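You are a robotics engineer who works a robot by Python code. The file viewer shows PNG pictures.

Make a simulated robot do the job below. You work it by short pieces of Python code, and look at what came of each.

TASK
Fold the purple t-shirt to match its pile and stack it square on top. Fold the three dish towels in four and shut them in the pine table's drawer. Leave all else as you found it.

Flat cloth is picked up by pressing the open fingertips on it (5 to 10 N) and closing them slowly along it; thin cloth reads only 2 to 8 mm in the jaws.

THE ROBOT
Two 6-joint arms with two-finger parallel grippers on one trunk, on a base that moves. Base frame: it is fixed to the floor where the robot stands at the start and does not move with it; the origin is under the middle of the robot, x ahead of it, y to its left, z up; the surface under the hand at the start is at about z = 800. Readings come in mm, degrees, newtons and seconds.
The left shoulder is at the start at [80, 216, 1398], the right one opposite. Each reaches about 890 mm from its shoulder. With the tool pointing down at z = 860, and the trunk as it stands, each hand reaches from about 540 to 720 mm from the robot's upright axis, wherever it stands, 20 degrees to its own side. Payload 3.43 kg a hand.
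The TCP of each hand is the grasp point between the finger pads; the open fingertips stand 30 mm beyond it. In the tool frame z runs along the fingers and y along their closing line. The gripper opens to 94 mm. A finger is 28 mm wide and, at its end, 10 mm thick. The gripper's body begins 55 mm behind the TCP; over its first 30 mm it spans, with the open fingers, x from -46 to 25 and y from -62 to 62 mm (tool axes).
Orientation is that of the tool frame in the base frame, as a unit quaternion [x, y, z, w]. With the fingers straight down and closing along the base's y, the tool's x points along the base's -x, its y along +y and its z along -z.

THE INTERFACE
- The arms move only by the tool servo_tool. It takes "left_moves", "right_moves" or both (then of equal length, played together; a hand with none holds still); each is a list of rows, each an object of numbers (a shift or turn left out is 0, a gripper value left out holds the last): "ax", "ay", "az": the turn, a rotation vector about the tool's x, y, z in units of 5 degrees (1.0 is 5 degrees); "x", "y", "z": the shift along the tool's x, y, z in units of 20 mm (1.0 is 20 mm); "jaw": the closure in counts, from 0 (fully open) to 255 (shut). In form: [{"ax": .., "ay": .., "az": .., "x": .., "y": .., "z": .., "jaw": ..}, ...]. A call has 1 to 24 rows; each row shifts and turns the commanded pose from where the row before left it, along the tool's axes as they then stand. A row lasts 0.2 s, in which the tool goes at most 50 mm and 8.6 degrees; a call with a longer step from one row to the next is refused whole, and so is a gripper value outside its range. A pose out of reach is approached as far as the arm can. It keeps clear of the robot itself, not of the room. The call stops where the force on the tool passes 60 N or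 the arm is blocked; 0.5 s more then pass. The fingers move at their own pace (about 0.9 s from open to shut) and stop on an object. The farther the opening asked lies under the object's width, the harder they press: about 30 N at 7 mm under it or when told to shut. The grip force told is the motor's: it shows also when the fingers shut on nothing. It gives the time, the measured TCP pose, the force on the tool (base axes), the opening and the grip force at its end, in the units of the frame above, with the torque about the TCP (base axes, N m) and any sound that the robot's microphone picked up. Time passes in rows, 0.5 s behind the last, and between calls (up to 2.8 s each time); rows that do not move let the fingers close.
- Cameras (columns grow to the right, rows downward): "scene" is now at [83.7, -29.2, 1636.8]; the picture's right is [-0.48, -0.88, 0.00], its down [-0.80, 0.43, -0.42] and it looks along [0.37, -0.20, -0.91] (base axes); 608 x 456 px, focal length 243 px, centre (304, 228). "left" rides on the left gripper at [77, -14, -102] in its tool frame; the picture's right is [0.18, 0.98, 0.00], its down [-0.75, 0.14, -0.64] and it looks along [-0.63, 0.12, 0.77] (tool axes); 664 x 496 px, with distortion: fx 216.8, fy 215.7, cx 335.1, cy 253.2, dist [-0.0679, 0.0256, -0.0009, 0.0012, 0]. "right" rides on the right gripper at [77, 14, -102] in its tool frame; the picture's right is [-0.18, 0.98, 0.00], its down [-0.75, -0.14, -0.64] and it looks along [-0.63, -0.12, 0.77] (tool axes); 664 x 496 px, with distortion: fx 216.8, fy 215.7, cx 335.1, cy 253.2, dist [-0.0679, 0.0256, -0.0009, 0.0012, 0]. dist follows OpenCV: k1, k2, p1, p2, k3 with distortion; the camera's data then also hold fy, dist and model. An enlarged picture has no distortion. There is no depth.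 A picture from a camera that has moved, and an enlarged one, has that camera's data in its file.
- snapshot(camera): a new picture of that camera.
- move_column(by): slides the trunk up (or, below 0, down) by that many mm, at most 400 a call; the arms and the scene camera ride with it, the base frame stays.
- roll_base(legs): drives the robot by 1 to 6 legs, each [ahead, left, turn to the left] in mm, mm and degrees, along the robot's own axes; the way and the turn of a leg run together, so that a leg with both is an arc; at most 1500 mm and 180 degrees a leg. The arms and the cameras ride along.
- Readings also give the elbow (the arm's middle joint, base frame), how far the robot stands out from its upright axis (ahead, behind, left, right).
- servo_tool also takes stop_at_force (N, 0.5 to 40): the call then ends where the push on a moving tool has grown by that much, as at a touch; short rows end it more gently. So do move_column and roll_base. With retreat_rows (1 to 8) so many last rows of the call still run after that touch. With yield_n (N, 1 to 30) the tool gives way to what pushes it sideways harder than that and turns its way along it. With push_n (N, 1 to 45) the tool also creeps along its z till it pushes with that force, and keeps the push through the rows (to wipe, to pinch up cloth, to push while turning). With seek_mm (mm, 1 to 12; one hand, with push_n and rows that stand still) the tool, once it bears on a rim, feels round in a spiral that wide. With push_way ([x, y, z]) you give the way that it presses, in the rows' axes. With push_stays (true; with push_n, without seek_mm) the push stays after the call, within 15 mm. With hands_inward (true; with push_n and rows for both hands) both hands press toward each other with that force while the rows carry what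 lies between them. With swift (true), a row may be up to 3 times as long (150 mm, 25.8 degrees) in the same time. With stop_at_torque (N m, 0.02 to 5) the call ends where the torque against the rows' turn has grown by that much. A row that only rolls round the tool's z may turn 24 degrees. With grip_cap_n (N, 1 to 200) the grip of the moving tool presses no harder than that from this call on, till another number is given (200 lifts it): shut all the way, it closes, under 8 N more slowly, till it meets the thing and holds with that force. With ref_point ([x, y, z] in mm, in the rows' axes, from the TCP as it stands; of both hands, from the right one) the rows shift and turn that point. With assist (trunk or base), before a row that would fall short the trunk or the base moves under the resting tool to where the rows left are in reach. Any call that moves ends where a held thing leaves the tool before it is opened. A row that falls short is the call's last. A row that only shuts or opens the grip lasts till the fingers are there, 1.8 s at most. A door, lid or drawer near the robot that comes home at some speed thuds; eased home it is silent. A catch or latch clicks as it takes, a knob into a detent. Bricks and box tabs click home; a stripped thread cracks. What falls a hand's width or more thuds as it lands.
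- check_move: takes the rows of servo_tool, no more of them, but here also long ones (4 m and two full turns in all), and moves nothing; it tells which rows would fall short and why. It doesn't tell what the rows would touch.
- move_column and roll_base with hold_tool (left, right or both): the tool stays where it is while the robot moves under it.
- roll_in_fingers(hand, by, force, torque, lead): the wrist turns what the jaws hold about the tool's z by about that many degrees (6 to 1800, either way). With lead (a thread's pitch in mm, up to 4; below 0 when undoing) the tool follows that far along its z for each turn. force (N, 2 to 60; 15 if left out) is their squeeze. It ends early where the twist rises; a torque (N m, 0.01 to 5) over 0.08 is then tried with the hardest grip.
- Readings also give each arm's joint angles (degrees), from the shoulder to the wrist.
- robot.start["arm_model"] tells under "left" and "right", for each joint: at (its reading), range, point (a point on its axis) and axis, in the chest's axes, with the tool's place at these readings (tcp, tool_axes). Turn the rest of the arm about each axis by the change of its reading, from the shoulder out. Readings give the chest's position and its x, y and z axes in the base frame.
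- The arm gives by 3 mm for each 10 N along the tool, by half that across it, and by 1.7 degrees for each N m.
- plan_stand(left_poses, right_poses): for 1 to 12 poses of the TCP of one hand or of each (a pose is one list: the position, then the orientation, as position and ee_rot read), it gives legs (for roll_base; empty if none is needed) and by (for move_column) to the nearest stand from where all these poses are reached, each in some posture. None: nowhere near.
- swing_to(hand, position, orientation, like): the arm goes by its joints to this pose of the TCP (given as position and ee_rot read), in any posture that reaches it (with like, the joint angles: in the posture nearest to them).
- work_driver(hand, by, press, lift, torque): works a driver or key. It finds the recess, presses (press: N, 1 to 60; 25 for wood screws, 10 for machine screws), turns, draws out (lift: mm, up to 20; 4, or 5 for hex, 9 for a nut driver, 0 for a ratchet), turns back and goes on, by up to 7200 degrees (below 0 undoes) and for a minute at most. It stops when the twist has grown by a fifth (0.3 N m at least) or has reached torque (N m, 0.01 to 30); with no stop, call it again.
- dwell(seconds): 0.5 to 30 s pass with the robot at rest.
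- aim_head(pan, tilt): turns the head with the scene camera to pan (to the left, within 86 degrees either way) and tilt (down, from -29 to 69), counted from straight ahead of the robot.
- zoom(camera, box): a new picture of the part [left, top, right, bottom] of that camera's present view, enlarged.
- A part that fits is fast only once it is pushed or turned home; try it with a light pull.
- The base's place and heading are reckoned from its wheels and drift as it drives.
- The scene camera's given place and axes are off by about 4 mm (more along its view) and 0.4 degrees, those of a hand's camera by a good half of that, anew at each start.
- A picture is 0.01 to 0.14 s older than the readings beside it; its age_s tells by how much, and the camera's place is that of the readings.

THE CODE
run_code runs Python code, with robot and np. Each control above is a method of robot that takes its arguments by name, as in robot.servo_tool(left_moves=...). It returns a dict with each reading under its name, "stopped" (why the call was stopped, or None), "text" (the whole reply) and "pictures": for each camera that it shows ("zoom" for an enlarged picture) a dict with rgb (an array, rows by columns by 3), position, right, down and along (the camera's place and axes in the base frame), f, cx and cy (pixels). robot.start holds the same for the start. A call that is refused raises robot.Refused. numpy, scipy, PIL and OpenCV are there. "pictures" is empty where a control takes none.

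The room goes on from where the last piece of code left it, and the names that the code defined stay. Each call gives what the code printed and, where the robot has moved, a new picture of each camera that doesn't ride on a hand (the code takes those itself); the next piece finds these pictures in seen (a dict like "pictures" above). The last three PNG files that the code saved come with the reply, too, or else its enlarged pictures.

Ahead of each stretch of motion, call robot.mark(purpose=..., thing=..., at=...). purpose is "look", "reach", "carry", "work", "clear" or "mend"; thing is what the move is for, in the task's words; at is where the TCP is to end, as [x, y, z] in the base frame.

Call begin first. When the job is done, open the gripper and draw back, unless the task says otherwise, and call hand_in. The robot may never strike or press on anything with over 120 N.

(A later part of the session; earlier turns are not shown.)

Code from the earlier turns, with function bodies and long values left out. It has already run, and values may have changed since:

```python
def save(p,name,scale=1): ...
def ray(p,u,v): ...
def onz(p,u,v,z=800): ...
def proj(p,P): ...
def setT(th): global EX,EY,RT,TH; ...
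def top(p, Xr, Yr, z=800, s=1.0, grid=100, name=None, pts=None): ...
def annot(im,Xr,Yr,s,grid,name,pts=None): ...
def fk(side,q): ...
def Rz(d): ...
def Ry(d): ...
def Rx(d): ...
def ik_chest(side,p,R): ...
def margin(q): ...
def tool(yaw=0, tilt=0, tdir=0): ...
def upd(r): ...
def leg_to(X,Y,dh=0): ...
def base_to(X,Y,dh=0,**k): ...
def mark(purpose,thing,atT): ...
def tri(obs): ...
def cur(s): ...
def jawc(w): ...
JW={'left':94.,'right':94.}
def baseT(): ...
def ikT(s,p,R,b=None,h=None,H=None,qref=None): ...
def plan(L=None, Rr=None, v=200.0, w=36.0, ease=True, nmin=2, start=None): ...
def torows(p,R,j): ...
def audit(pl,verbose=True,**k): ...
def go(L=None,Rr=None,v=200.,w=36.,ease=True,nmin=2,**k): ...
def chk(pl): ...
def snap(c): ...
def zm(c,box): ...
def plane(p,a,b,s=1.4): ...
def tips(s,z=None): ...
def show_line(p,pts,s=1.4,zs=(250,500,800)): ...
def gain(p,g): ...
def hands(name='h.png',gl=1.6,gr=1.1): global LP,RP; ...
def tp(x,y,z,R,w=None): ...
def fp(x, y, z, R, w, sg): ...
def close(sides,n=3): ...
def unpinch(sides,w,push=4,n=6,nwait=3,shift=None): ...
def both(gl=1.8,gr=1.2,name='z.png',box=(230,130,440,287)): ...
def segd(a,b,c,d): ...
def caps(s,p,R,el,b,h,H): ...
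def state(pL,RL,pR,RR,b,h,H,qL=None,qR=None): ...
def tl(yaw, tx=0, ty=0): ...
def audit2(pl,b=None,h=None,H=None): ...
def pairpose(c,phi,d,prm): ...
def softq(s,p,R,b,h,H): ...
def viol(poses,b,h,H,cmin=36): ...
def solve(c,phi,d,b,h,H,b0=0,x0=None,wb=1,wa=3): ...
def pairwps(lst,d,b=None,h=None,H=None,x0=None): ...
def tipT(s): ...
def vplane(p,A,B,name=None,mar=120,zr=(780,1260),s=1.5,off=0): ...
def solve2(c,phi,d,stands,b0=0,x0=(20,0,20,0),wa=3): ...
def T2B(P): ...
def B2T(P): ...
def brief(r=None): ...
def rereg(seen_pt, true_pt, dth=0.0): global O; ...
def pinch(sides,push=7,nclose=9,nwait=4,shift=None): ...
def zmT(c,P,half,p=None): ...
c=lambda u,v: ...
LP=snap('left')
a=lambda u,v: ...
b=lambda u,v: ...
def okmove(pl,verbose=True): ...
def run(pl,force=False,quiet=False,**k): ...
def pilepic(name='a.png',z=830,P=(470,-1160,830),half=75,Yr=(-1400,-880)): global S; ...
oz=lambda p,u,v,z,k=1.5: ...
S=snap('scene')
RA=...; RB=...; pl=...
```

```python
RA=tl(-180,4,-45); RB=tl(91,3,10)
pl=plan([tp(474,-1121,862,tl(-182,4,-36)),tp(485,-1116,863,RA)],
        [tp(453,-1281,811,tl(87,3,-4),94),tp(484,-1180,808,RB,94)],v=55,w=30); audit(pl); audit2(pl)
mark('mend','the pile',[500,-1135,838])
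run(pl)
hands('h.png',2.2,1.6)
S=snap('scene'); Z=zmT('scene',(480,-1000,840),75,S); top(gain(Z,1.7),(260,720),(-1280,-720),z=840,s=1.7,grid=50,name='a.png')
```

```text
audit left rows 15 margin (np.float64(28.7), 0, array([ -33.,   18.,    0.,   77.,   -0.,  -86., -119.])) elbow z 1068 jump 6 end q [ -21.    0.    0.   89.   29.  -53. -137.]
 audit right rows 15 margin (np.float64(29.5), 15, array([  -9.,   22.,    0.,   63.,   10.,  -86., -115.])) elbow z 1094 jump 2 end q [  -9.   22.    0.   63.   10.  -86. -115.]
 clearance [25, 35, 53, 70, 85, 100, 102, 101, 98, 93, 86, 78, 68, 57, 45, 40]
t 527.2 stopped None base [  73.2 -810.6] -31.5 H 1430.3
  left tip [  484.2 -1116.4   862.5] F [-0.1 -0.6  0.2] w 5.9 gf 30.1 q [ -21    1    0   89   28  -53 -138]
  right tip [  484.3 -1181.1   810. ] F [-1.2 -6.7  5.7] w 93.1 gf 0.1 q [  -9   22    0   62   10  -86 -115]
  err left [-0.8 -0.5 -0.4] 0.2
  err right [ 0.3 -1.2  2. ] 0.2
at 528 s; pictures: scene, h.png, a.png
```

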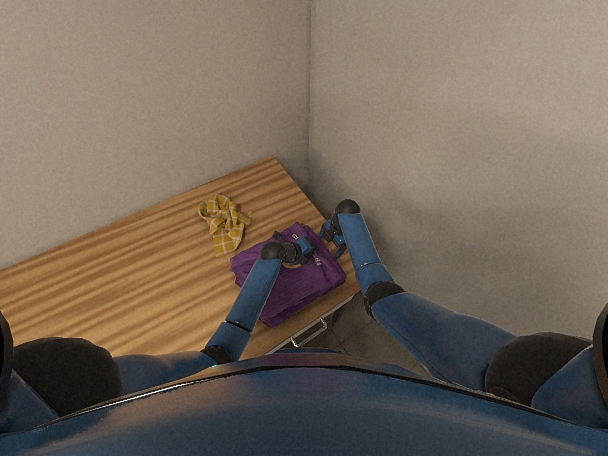

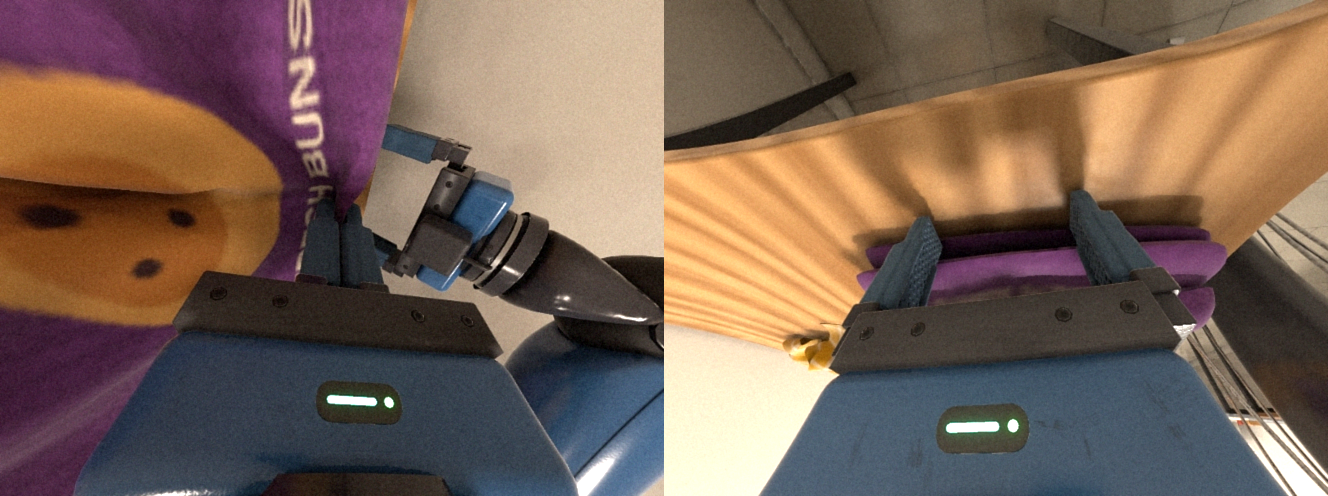

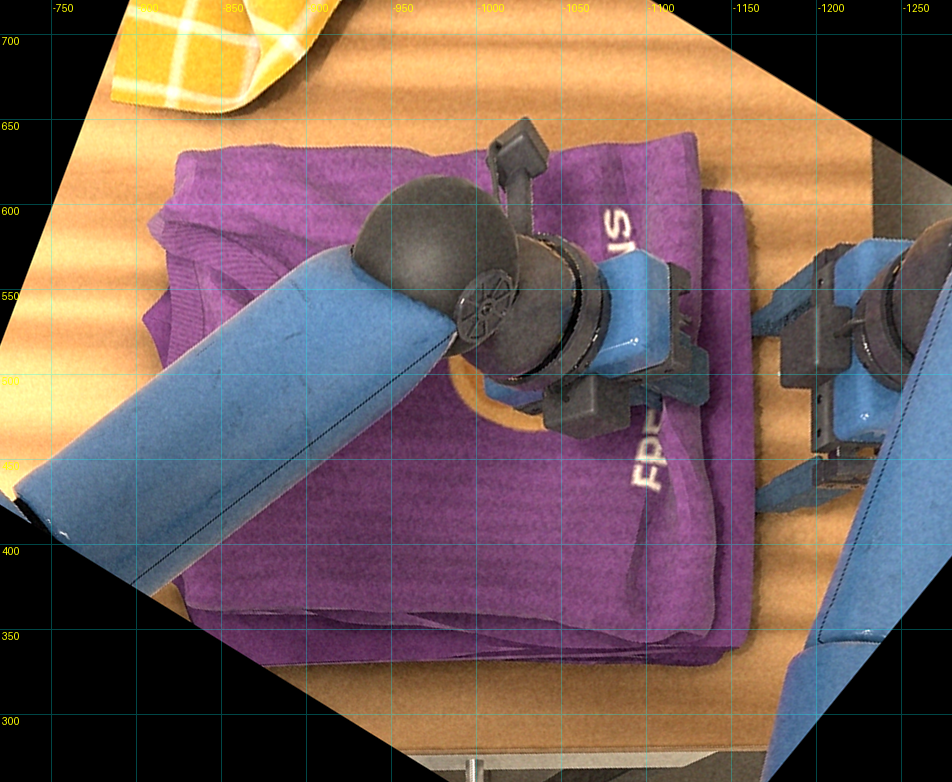

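```python
RA=tl(-180,4,-45); RB=tl(89.5,1,13)
pl=plan([tp(485,-1095,862,RA),tp(487,-1070,860,RA)],
        [tp(494,-1155,811,tl(90,2,12),94),tp(504,-1126,811,RB,94)],v=40,w=30); audit(pl); audit2(pl)
run(pl)
hands('h.png',2.2,1.6)
S=snap('scene'); Z=zmT('scene',(480,-950,840),75,S); top(gain(Z,1.7),(260,720),(-1230,-670),z=840,s=1.7,grid=50,name='a.png')
```

```text
audit left rows 9 margin (np.float64(28.8), 9, array([ -16.,   -5.,    0.,   95.,   32.,  -55., -143.])) elbow z 1066 jump 1 end q [ -16.   -5.    0.   95.   32.  -55. -143.]
 audit right rows 9 margin (np.float64(28.7), 4, array([ -11.,   23.,    0.,   61.,   12.,  -86., -111.])) elbow z 1107 jump 1 end q [ -15.   24.    0.   59.   13.  -86. -108.]
 clearance [41, 41, 40, 39, 38, 37, 37, 36, 36, 36]
t 533.7 stopped None base [  73.2 -810.6] -31.5 H 1430.4
  left tip [  486.5 -1070.4   860. ] F [0.5 0.3 0.7] w 5.9 gf 29.1 q [ -15   -5    0   94   32  -56 -143]
  right tip [  503.3 -1126.7   812.1] F [-4.2 -8.9  8.7] w 93.1 gf 0.1 q [ -15   25    0   58   13  -86 -108]
  err left [-0.5 -0.4  0.1] 0.2
  err right [-0.8 -0.7  1.1] 0.3
at 535 s; pictures: scene, h.png, a.png
```

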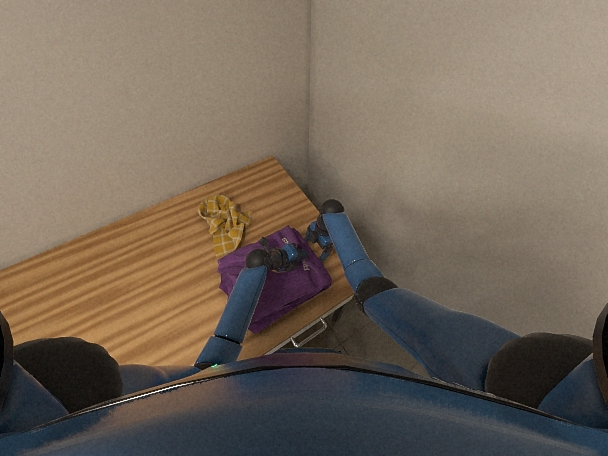

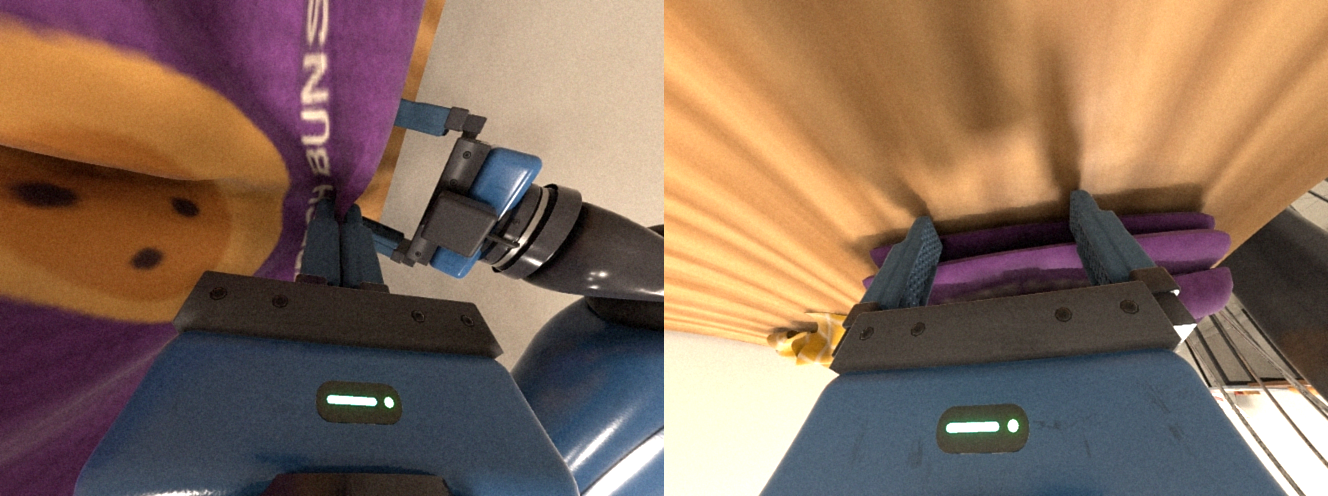

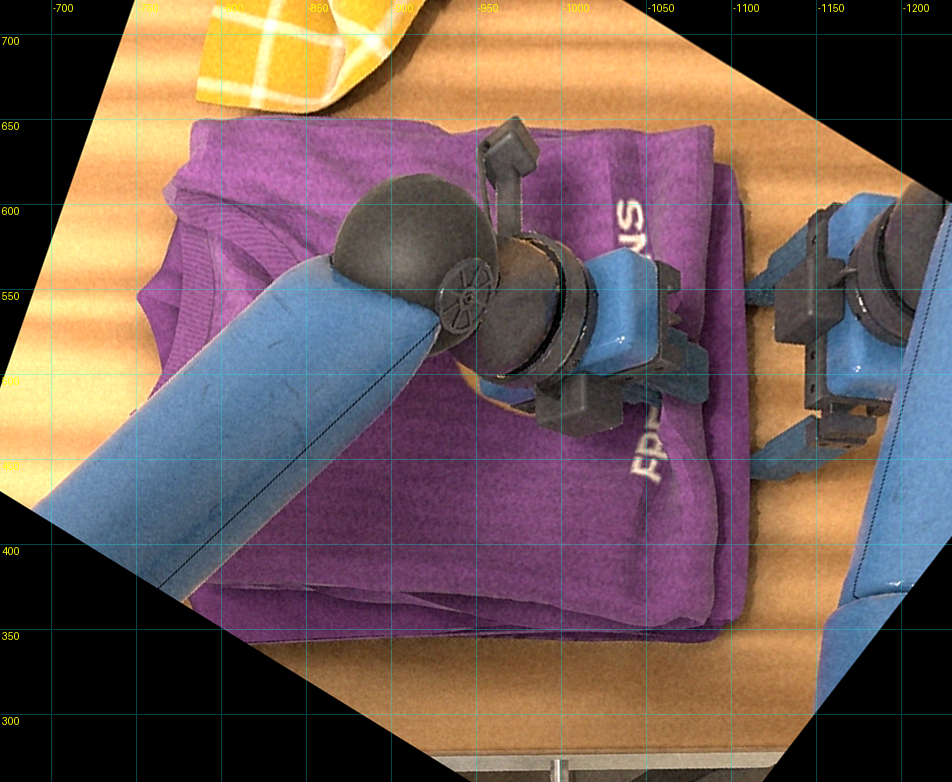

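```python
mark('clear','purple t-shirt',[486,-1078,880])
RA=tl(-181,3,8)
pl=plan([tp(486,-1070,860,tl(-180,4,-45)),tp(485,-1073,858,tl(-180,4,-25)),tp(483,-1080,849,RA)],
        [tp(502,-1145,830,tl(88,2,10),90),tp(470,-1210,890,tl(65,4,4),70),tp(390,-1270,915,tl(30,6,0),50)],v=140,w=40); audit(pl); audit2(pl)
run(pl,quiet=True)
upd(robot.servo_tool(left_moves=[dict(jaw=jawc(w)) for w in (16,24,32,38,38)])); JW['left']=38.
pl=plan([tp(483,-1083,885,RA,40),tp(560,-1040,960,tl(-180,14,0),44),tp(640,-900,975,tl(-180,18,0),44)],None,v=180); audit(pl); audit2(pl)
run(pl)
hands('h.png',2.0,1.5)
S=snap('scene'); Z=zmT('scene',(480,-930,840),75,S); top(gain(Z,1.6),(260,720),(-1200,-660),z=845,s=1.7,grid=50,name='a.png')
```

```text
audit left rows 10 margin (np.float64(17.9), 10, array([ -32.,   23.,    0.,   68.,   -6.,  -97., -117.])) elbow z 1066 jump 8 end q [ -32.   23.    0.   68.   -6.  -97. -117.]
 audit right rows 10 margin (np.float64(10.9), 10, array([   3.,   10.,    0.,   99.,    4., -104.,  -64.])) elbow z 1080 jump 6 end q [   3.   10.    0.   99.    4. -104.  -64.]
 clearance [36, 43, 58, 67, 68, 68, 68, 69, 73, 80, 83]
 audit left rows 10 margin (np.float64(8.2), 4, array([ -27.,   19.,    0.,   93.,  -11., -107., -125.])) elbow z 1078 jump 8 end q [  -5.    9.    0.  110.  -11. -104. -148.]
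 clearance [81, 71, 66, 87, 122, 153, 181, 213, 247, 284, 301]
t 542.1 stopped None base [  73.2 -810.6] -31.5 H 1430.3
  left tip [ 639.3 -899.5  974.5] F [ 0.4  0.7 -1. ] w 44.1 gf 0.1 q [  -5    9    0  109  -11 -104 -148]
  right tip [  391.6 -1268.    912.3] F [-0.1 -0.8  0.7] w 49.0 gf 0.1 q [   3   10    0   98    3 -104  -63]
  err left [-0.6  0.7 -0.4] 0.3
at 542 s; pictures: scene, h.png, a.png
```

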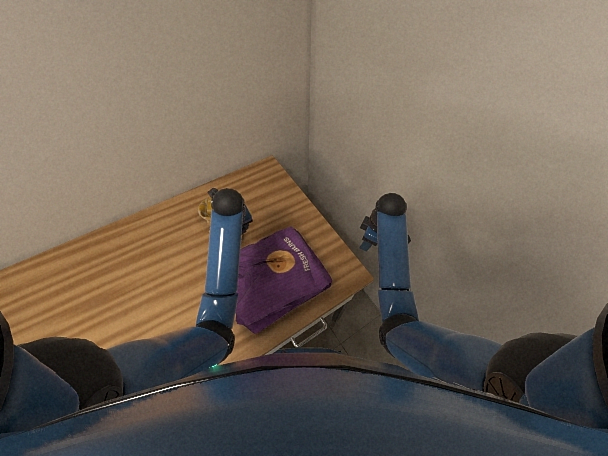

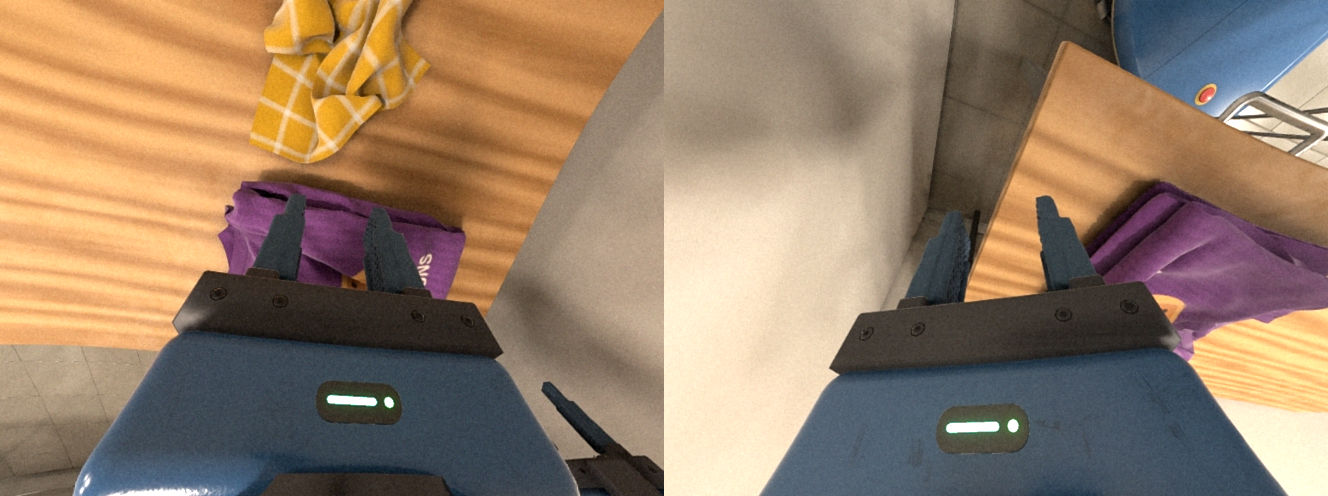

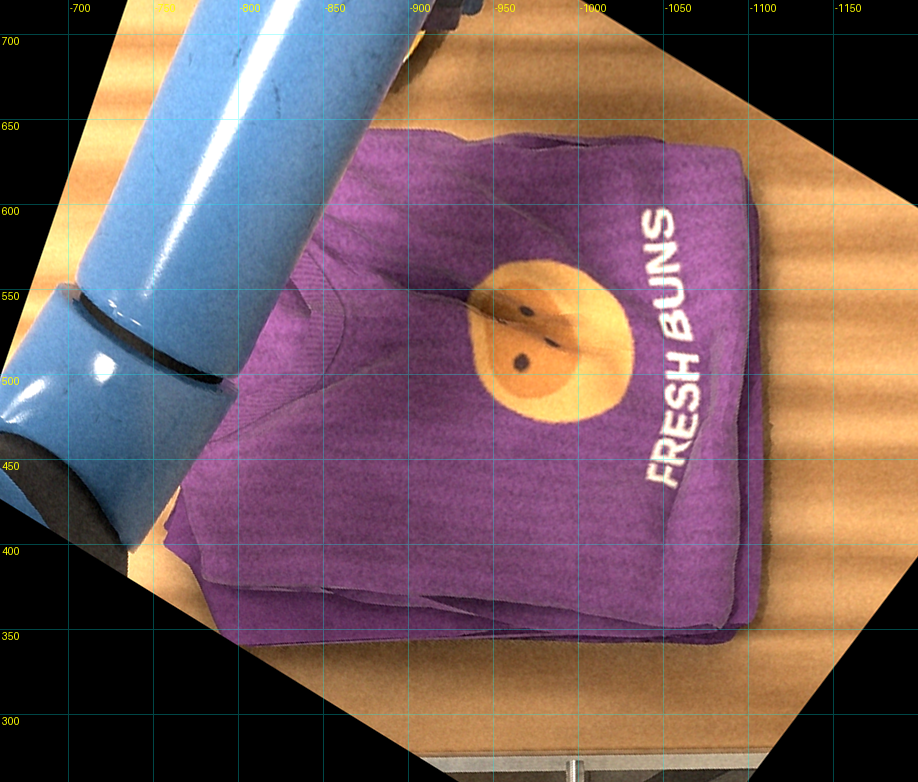

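```python
Z3=zm('left',(200,140,490,330)); save(gain(Z3,2.3),'a.png',1.5)
Z1=zm('right',(410,160,664,370)); save(gain(Z1,1.7),'b.png',1.5)
Z2=zmT('scene',(480,-920,840),55,S); save(gain(Z2,1.7),'c.png',1.6)
```

```text
at 542 s; pictures: a.png, b.png, c.png
```

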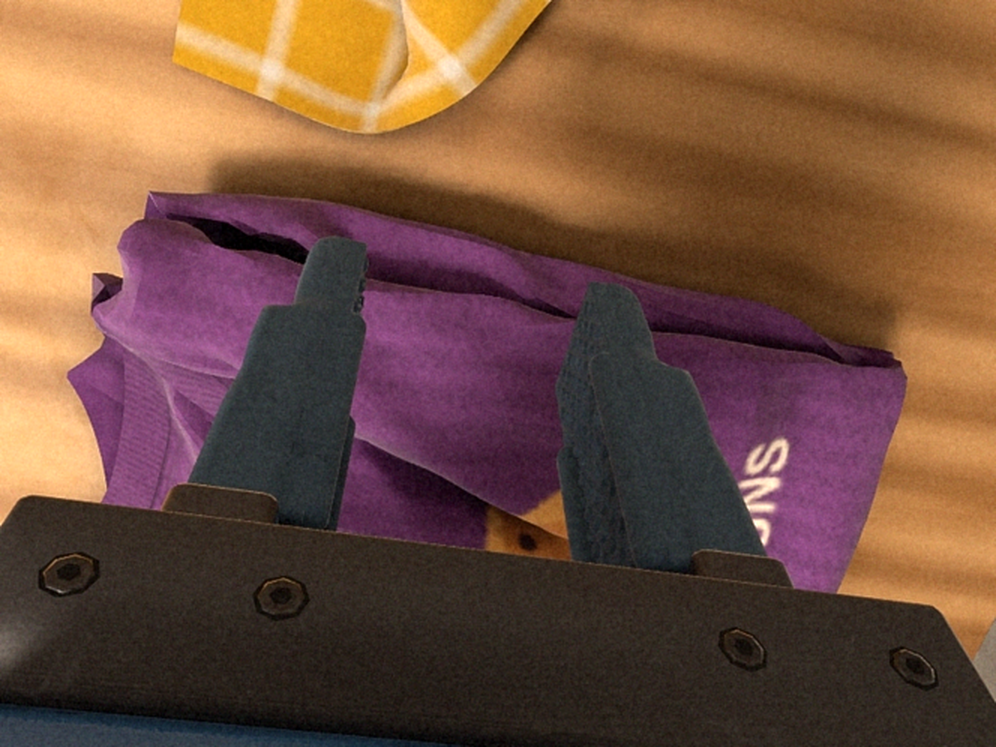

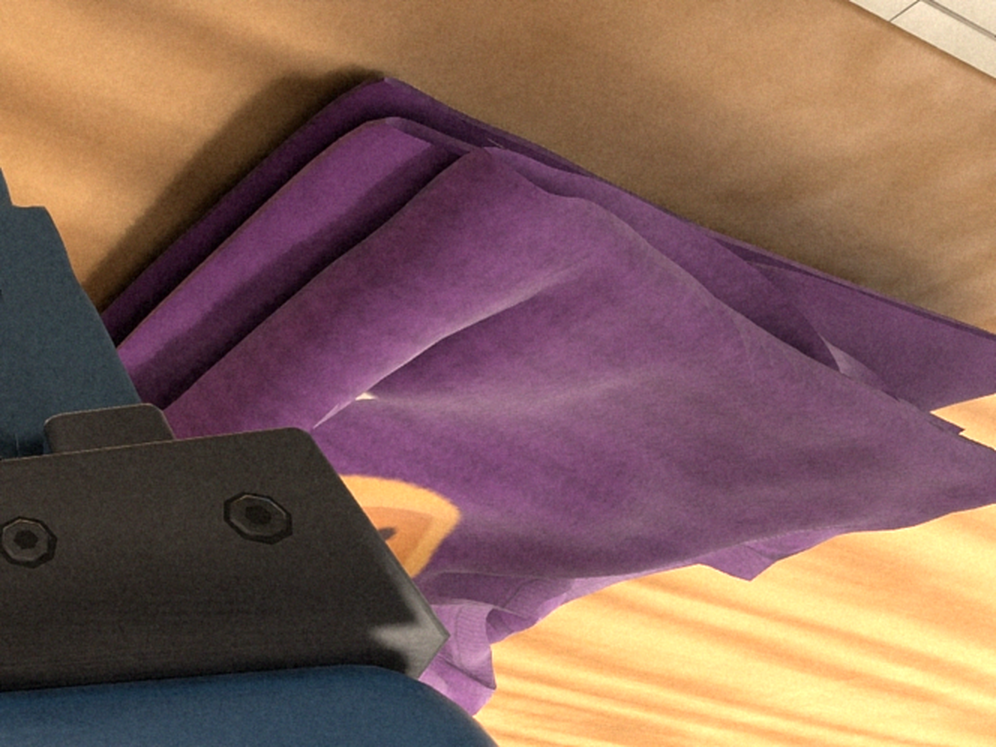

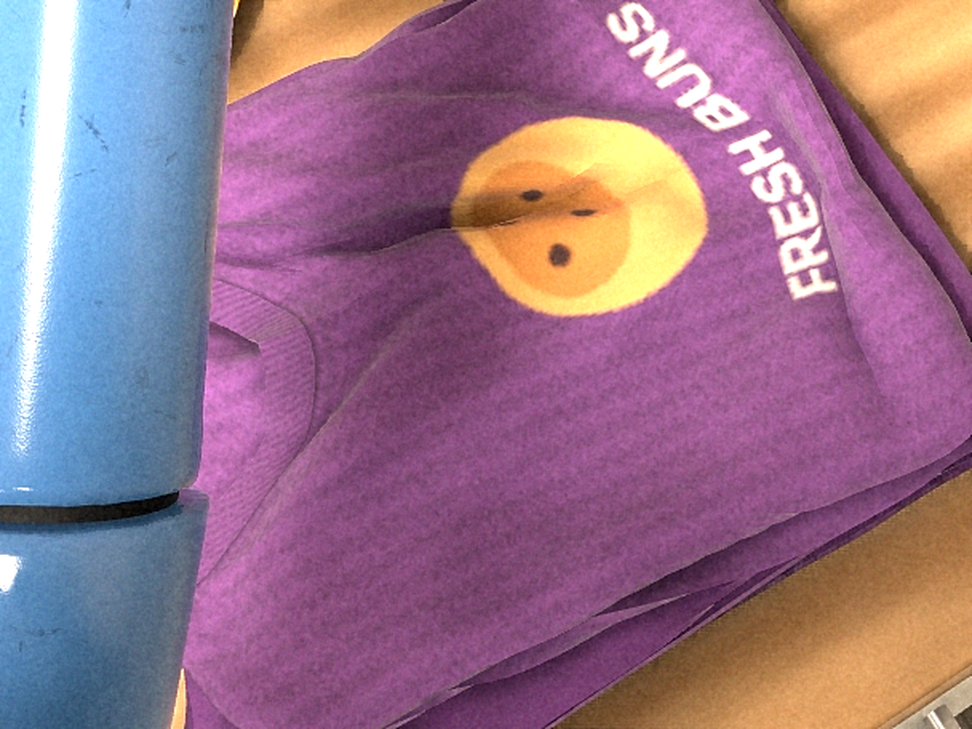

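```python
L_=lambda u,v:(Z3,u/1.5,v/1.5); R_=lambda u,v:(Z1,u/1.5,v/1.5); C_=lambda u,v:(Z2,u/1.6,v/1.6)
print('S of BUNS',tri([L_(768,455),C_(632,22)]))
print('bun dot',tri([L_(527,540),C_(532,194)]))
print('bun dot near',tri([R_(385,536),C_(560,255)]))
print('F',tri([R_(372,398),C_(797,298)]))
for z in (835,845,855): print(z,'hem far corner',oz(Z3,150,192,z),'far edge mid',oz(Z3,500,245,z),'top far shoulder',oz(Z3,128,230,z),'nose far',oz(Z3,905,368,z),'collar tip',oz(Z3,95,275,z),'pile tip',oz(Z3,68,376,z))
top(gain(LP,2.0),(480,720),(-1150,-700),z=845,s=2,grid=50,name='a.png')
```

```text
S of BUNS (array([  579.3, -1043.6,   861.5]), [0.0, 0.0])
bun dot (array([ 527.3, -960.1,  863.4]), [7.4, 7.4])
bun dot near (array([ 497.8, -964. ,  866.3]), [0.2, 0.2])
F (array([  433.4, -1037.7,   859.9]), [0.2, 0.2])
835 hem far corner [ 637. -789.  835.] far edge mid [ 640. -922.  835.] top far shoulder [ 622. -781.  835.] nose far [  619. -1107.   835.] collar tip [ 603. -769.  835.] pile tip [ 560. -758.  835.]
845 hem far corner [ 639. -792.  845.] far edge mid [ 642. -920.  845.] top far shoulder [ 624. -785.  845.] nose far [  621. -1099.   845.] collar tip [ 605. -773.  845.] pile tip [ 564. -762.  845.]
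855 hem far corner [ 640. -795.  855.] far edge mid [ 643. -919.  855.] top far shoulder [ 626. -788.  855.] nose far [  623. -1091.   855.] collar tip [ 608. -777.  855.] pile tip [ 568. -767.  855.]
at 542 s; pictures: a.png
```

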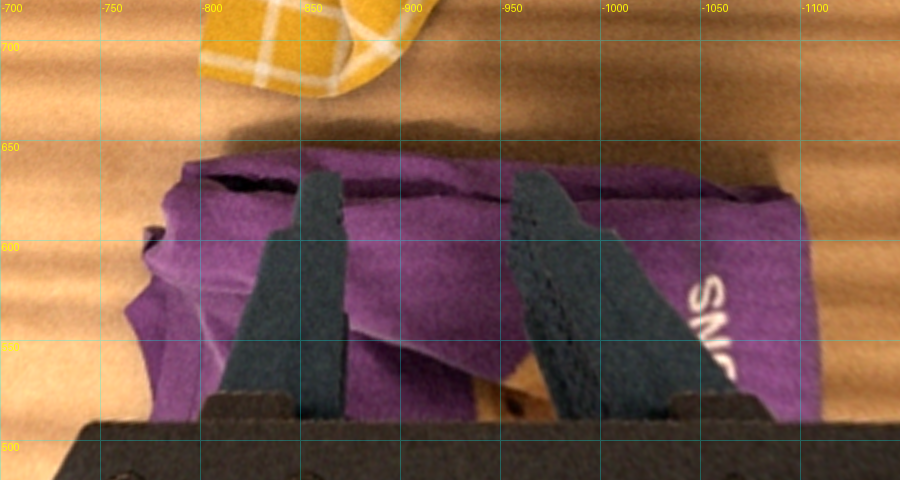

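```python
RA=tl(-93,4,0)
pl=plan([tp(520,-850,950,tl(-135,12,0),48),tp(402,-830,895,tl(-98,5,0),50),tp(393,-828,870,RA,50)],None,v=170,w=45); audit(pl); audit2(pl); print(okmove(pl))
st={'left':(tp(393,-828,842,RA)[0],RA)}
pl2=plan([tp(380,-826,852,tl(-92,10,0)),tp(360,-824,846,tl(-90,18,0))],None,v=60,start=st); audit(pl2)
p0=plan([tp(402,-830,895,tl(-98,5,0),50),tp(393,-828,842,RA,50),tp(360,-824,846,tl(-90,18,0))],None,v=240,w=42); print(okmove(p0))
```

```text
audit left rows 12 margin (np.float64(6.8), 5, array([  -7.,   -5.,    0.,  123.,   -9., -108., -108.])) elbow z 1066 jump 12 end q [-21. -25.   0. 125.  -3. -98. -41.]
 clearance [301, 301, 302, 302, 303, 304, 305, 305, 300, 285, 271, 267, 268]
True
 audit left rows 5 margin (np.float64(22.5), 0, array([-21., -25.,   0., 120.,  -3., -92., -41.])) elbow z 1086 jump 9 end q [-46. -32.   0. 122. -18. -87. -12.]
True
at 542 s; pictures: scene
```

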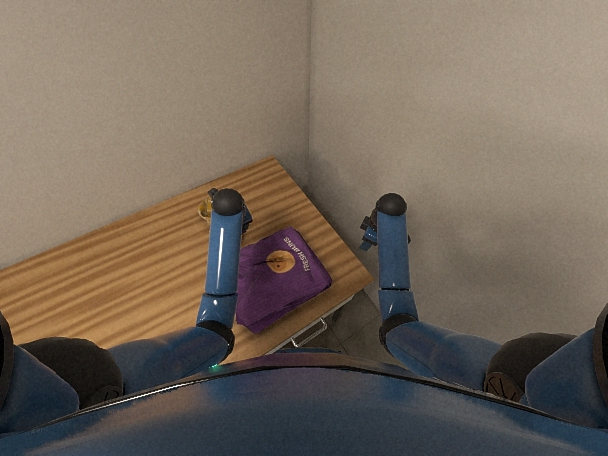

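```python
mark('reach','purple t-shirt',[393,-828,872])
pl=plan([tp(520,-850,950,tl(-135,12,0),48),tp(400,-830,900,tl(-96,5,0),50)],None,v=170,w=45)
run(pl)
LP=snap('left'); save(gain(LP,2.3),'a.png',1.4)
top(gain(LP,2.3),(310,680),(-960,-700),z=846,s=2.4,grid=50,name='b.png')
S=snap('scene'); Z=zmT('scene',(480,-930,840),75,S); top(gain(Z,1.6),(260,720),(-1200,-660),z=855,s=1.7,grid=50,name='c.png')
```

```text
t 544.8 stopped None base [  73.2 -810.6] -31.5 H 1430.3
  left tip [ 399.3 -830.9  899.8] F [0.5 1.6 0.4] w 50.0 gf 0.0 q [ -21  -23    0  129   -4 -103  -45]
  right tip [  391.6 -1268.    912.2] F [-0.2 -1.   1.3] w 49.0 gf 0.1 q [   3   10    0   98    3 -104  -63]
  err left [-0.7 -1.  -0.2] 0.2
at 545 s; pictures: scene, a.png, b.png, c.png
```

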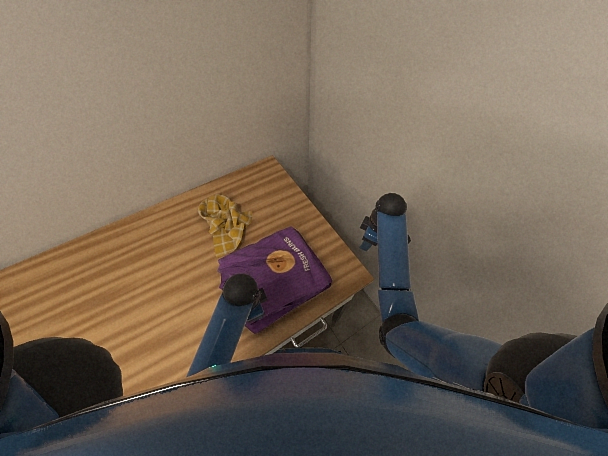

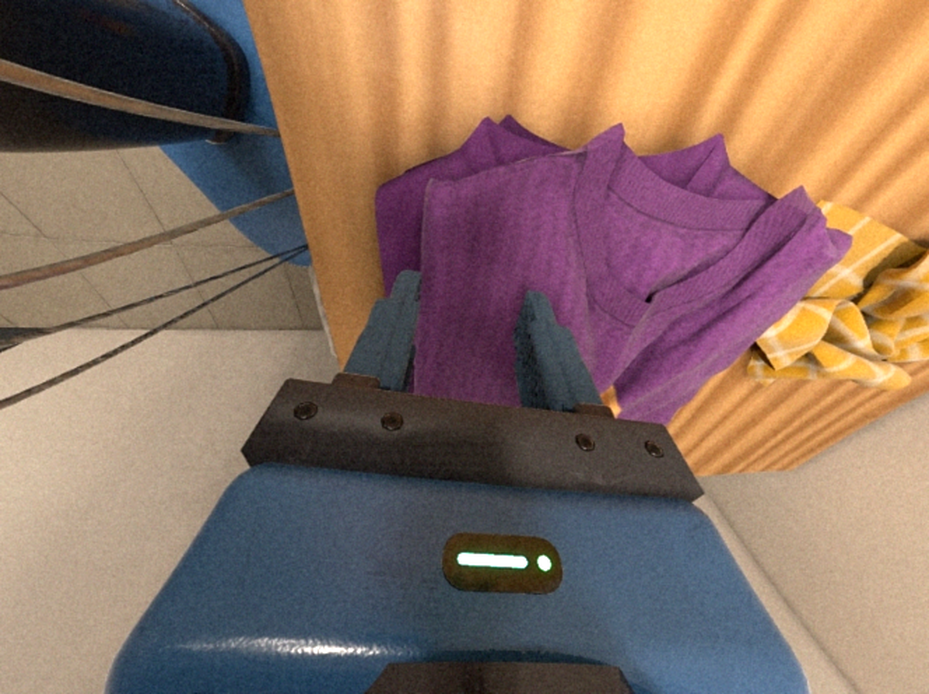

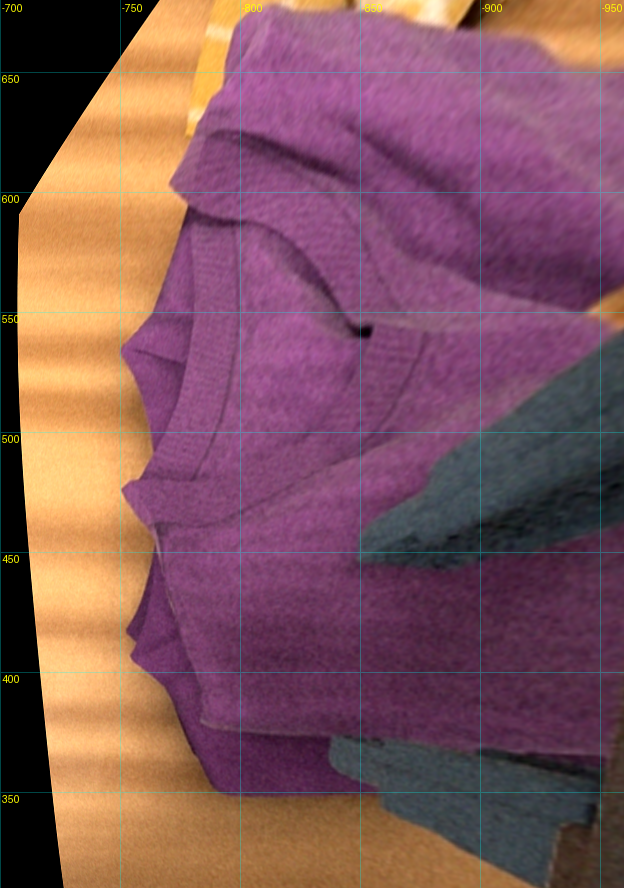

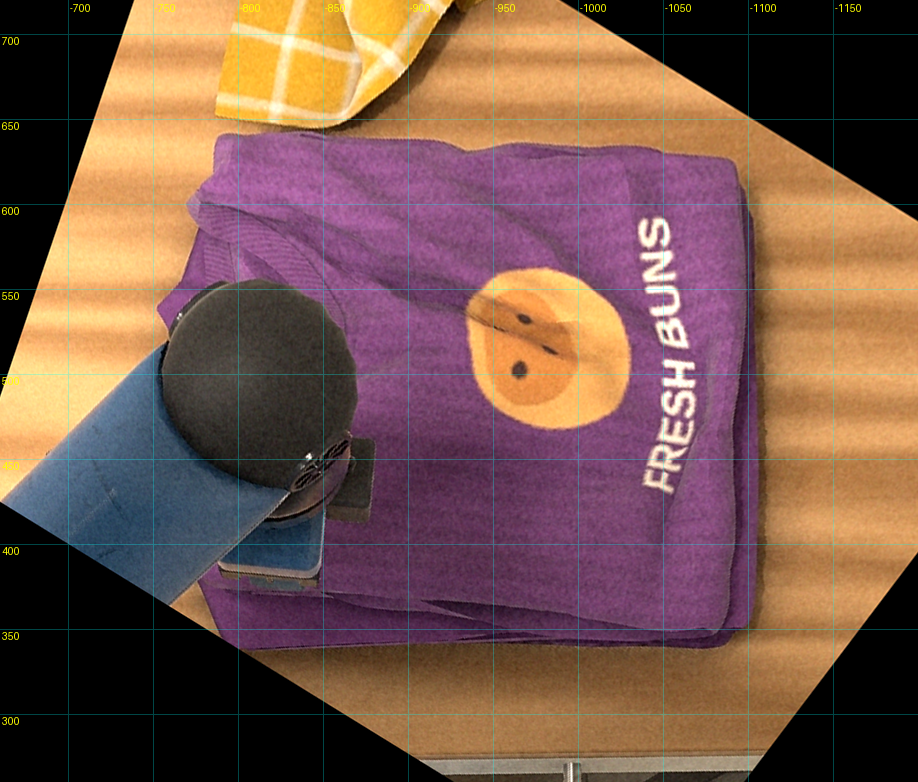

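```python
RA=tl(-94,7,0)
go([tp(390,-826,865,RA,46),tp(390,-826,841,RA,46)],None,v=80)
close(['left'],n=6)
ZL=zm('left',(200,110,480,320)); save(gain(ZL,2.6),'a.png',1.2)
```

```text
t 546.3 stopped None base [  73.2 -810.6] -31.5 H 1430.5
  left tip [ 390.3 -825.7  843.7] F [-0.   0.5  7.7] w 47.2 gf 0.7 q [-24 -26   0 121  -6 -90 -39]
  right tip [  390.7 -1267.7   912.6] F [-0.4 -0.6  0.8] w 49.0 gf 0.0 q [   3   10    0   98    3 -104  -63]
  err left [-0.   0.4  2.6] 0.6
t 548.4 stopped None base [  73.2 -810.6] -31.5 H 1430.4
  left tip [ 391.5 -827.1  845.4] F [ 2.3 -0.6 10.9] w 7.0 gf 26.2 q [-24 -26   0 121  -6 -90 -38]
  right tip [  390.8 -1268.    912.4] F [-0.7 -0.9  0.7] w 49.0 gf 0.0 q [   3   10    0   98    3 -104  -64]
at 549 s; pictures: scene, a.png
```

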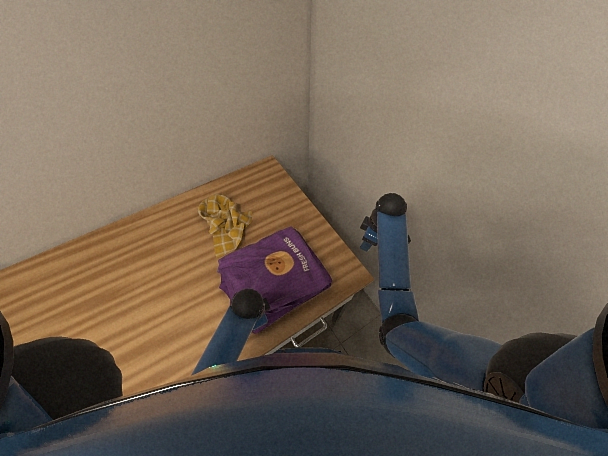

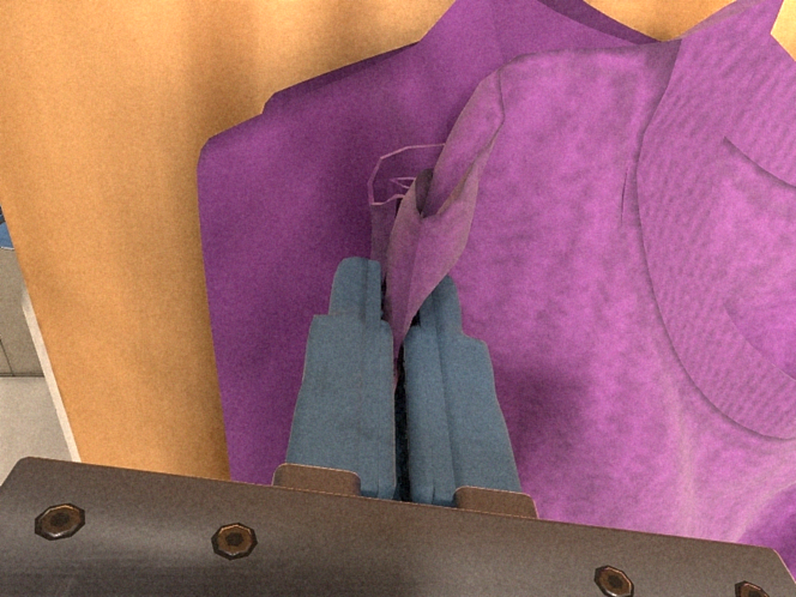

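```python
mark('work','purple t-shirt',[362,-820,878])
RB=tl(-90,20,0)
pl=plan([tp(389,-826,856,RA),tp(376,-822,856,tl(-92,14,0)),tp(367,-820,851,RB)],None,v=40); audit(pl)
run(pl,quiet=True)
upd(robot.servo_tool(left_moves=[dict(jaw=jawc(w)) for w in (16,24,32,38,38)])); JW['left']=38.
mark('clear','purple t-shirt',[560,-700,980])
pl=plan([tp(356,-820,880,RB,40),tp(365,-815,915,tl(-92,14,0),42),tp(560,-660,955,tl(-90,15,0),48)],None,v=170); audit(pl)
run(pl)
LP=snap('left'); save(gain(LP,2.0),'a.png',1.4)
S=snap('scene'); Z=zmT('scene',(480,-930,840),75,S); top(gain(Z,1.6),(260,720),(-1200,-660),z=850,s=1.7,grid=50,name='c.png')
```

```text
audit left rows 7 margin (np.float64(22.5), 2, array([-24., -27.,   0., 123.,  -6., -93., -38.])) elbow z 1090 jump 7 end q [-46. -32.   0. 123. -20. -87. -12.]
 audit left rows 11 margin (np.float64(6.5), 7, array([ -1., -30.,   0., 140.,  -8., -98., -60.])) elbow z 1070 jump 11 end q [  33.  -14.    0.  131.    1. -102.  -92.]
t 555.7 stopped None base [  73.2 -810.6] -31.5 H 1430.3
  left tip [ 560.3 -659.6  954.3] F [1.1 0.4 0.3] w 48.6 gf 0.0 q [  34  -14    0  131    1 -102  -92]
  right tip [  391.2 -1267.8   912.3] F [-0.5 -1.9  0.8] w 49.0 gf 0.0 q [   3   10    0   98    3 -104  -64]
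  err left [ 0.3  0.6 -0.7] 0.4
at 556 s; pictures: scene, a.png, c.png
```

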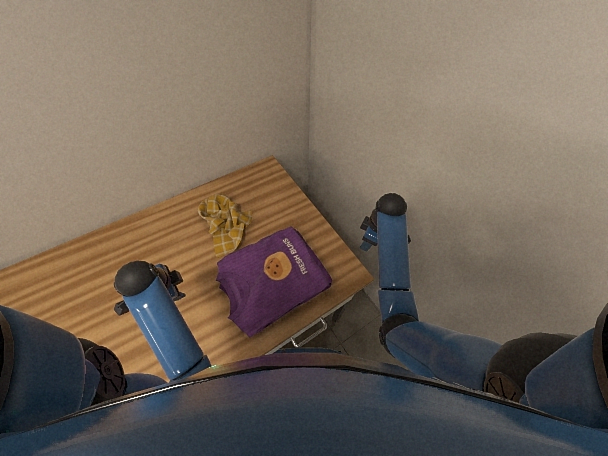

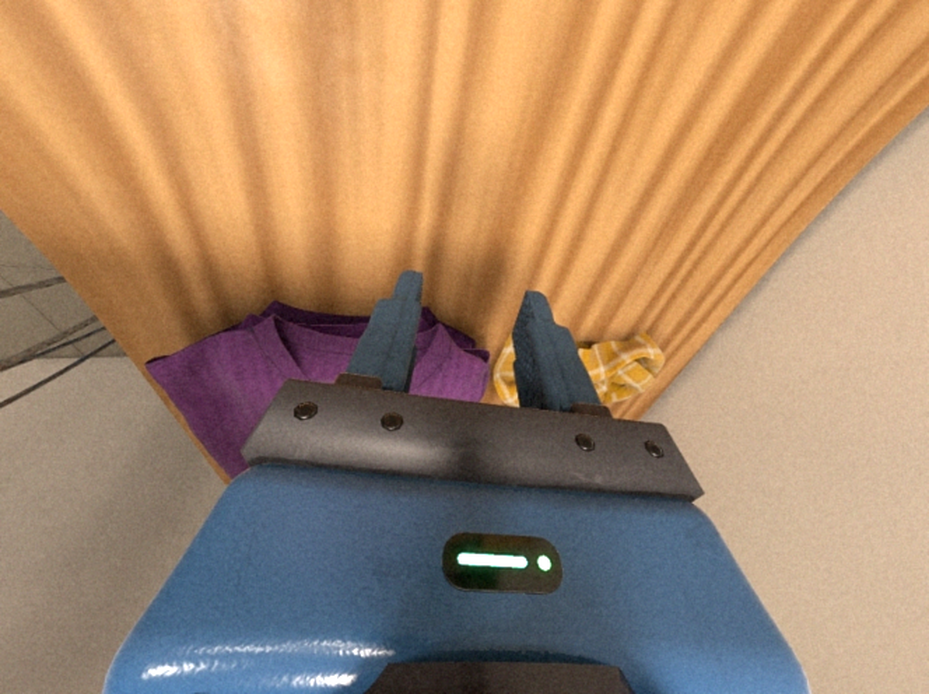

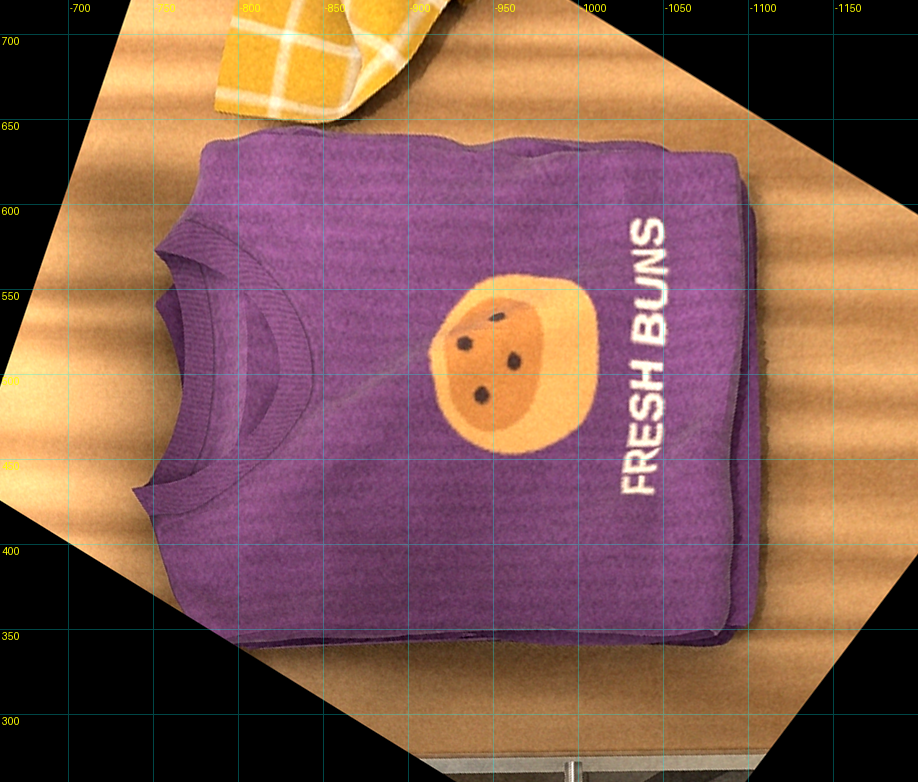

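```python
Z=zmT('scene',(830,-890,815),42,S); save(gain(Z,1.5),'a.png',1.6)
top(gain(Z,1.5),(640,1040),(-1050,-720),z=812,s=2.4,grid=50,name='b.png')
ZH=zmT('scene',(240,-930,730),50,S); save(gain(ZH,1.6),'c.png',1.5)
```

```text
at 556 s; pictures: a.png, b.png, c.png
```

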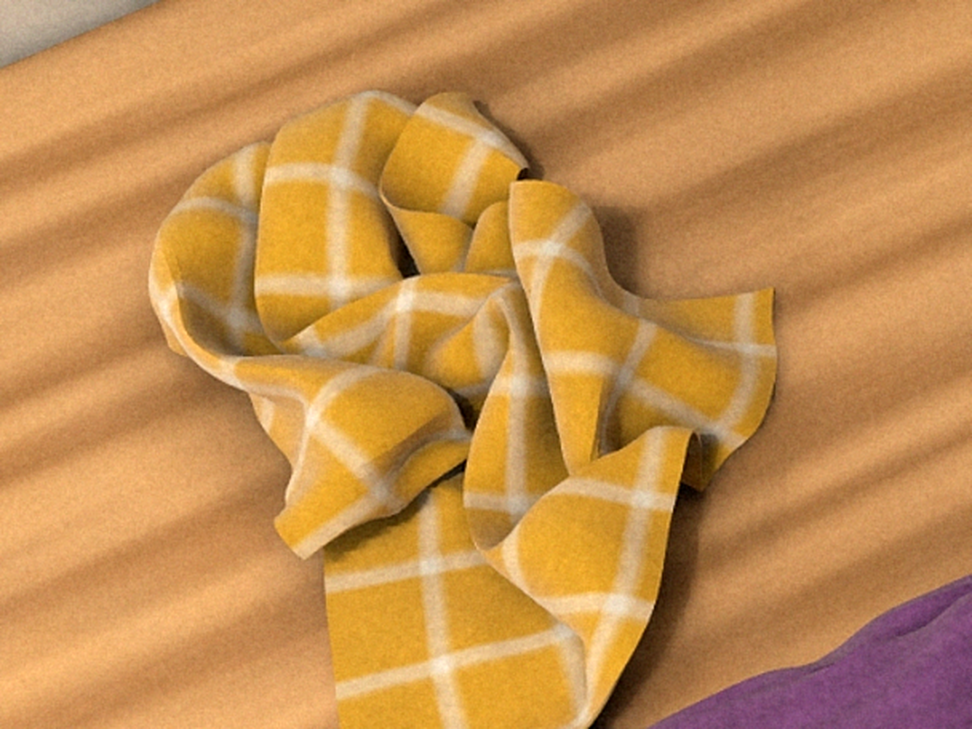

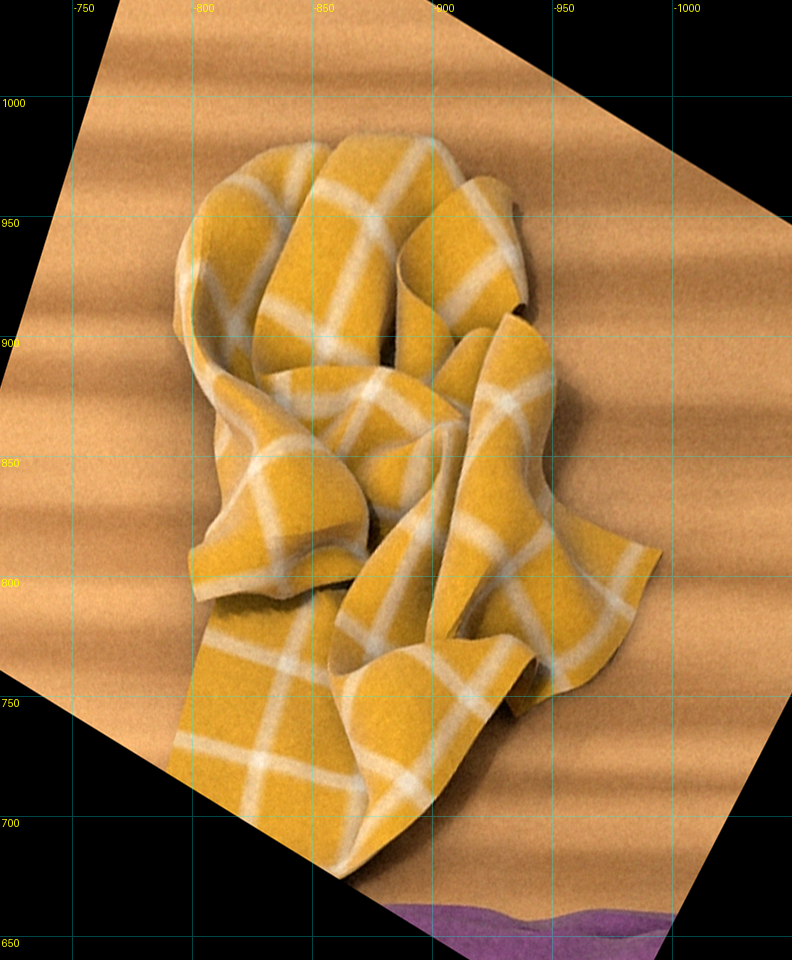

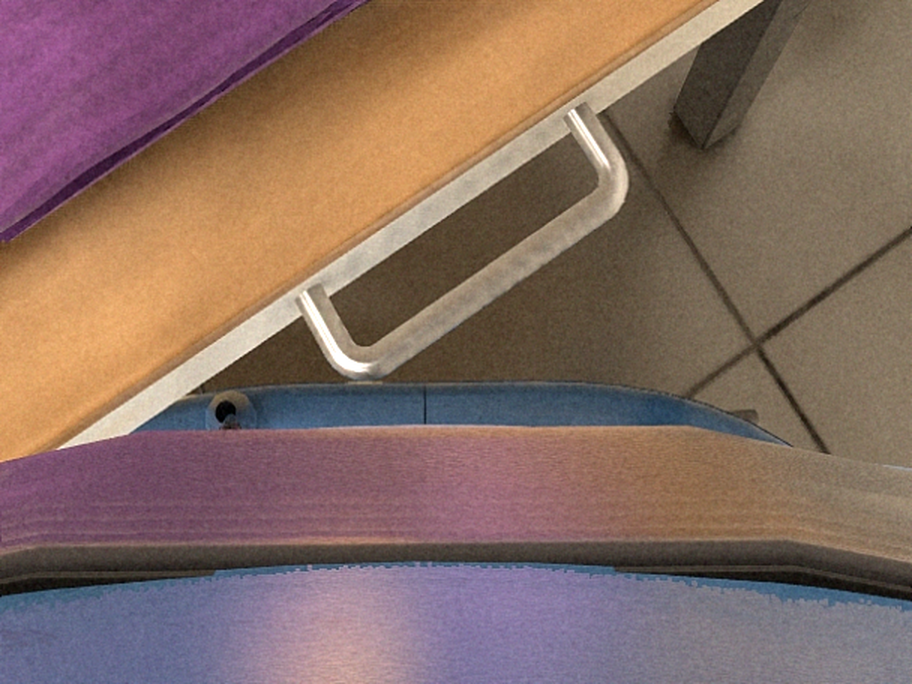

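```python
RP=snap('right'); ZR=zm('right',(520,60,664,180)); save(gain(ZR,1.2),'a.png',1.4)
Z=zmT('scene',(740,-890,805),50,S); top(gain(Z,1.4),(640,880),(-1030,-740),z=803,s=3.4,grid=20,name='b.png')
```

```text
at 556 s; pictures: a.png, b.png
```

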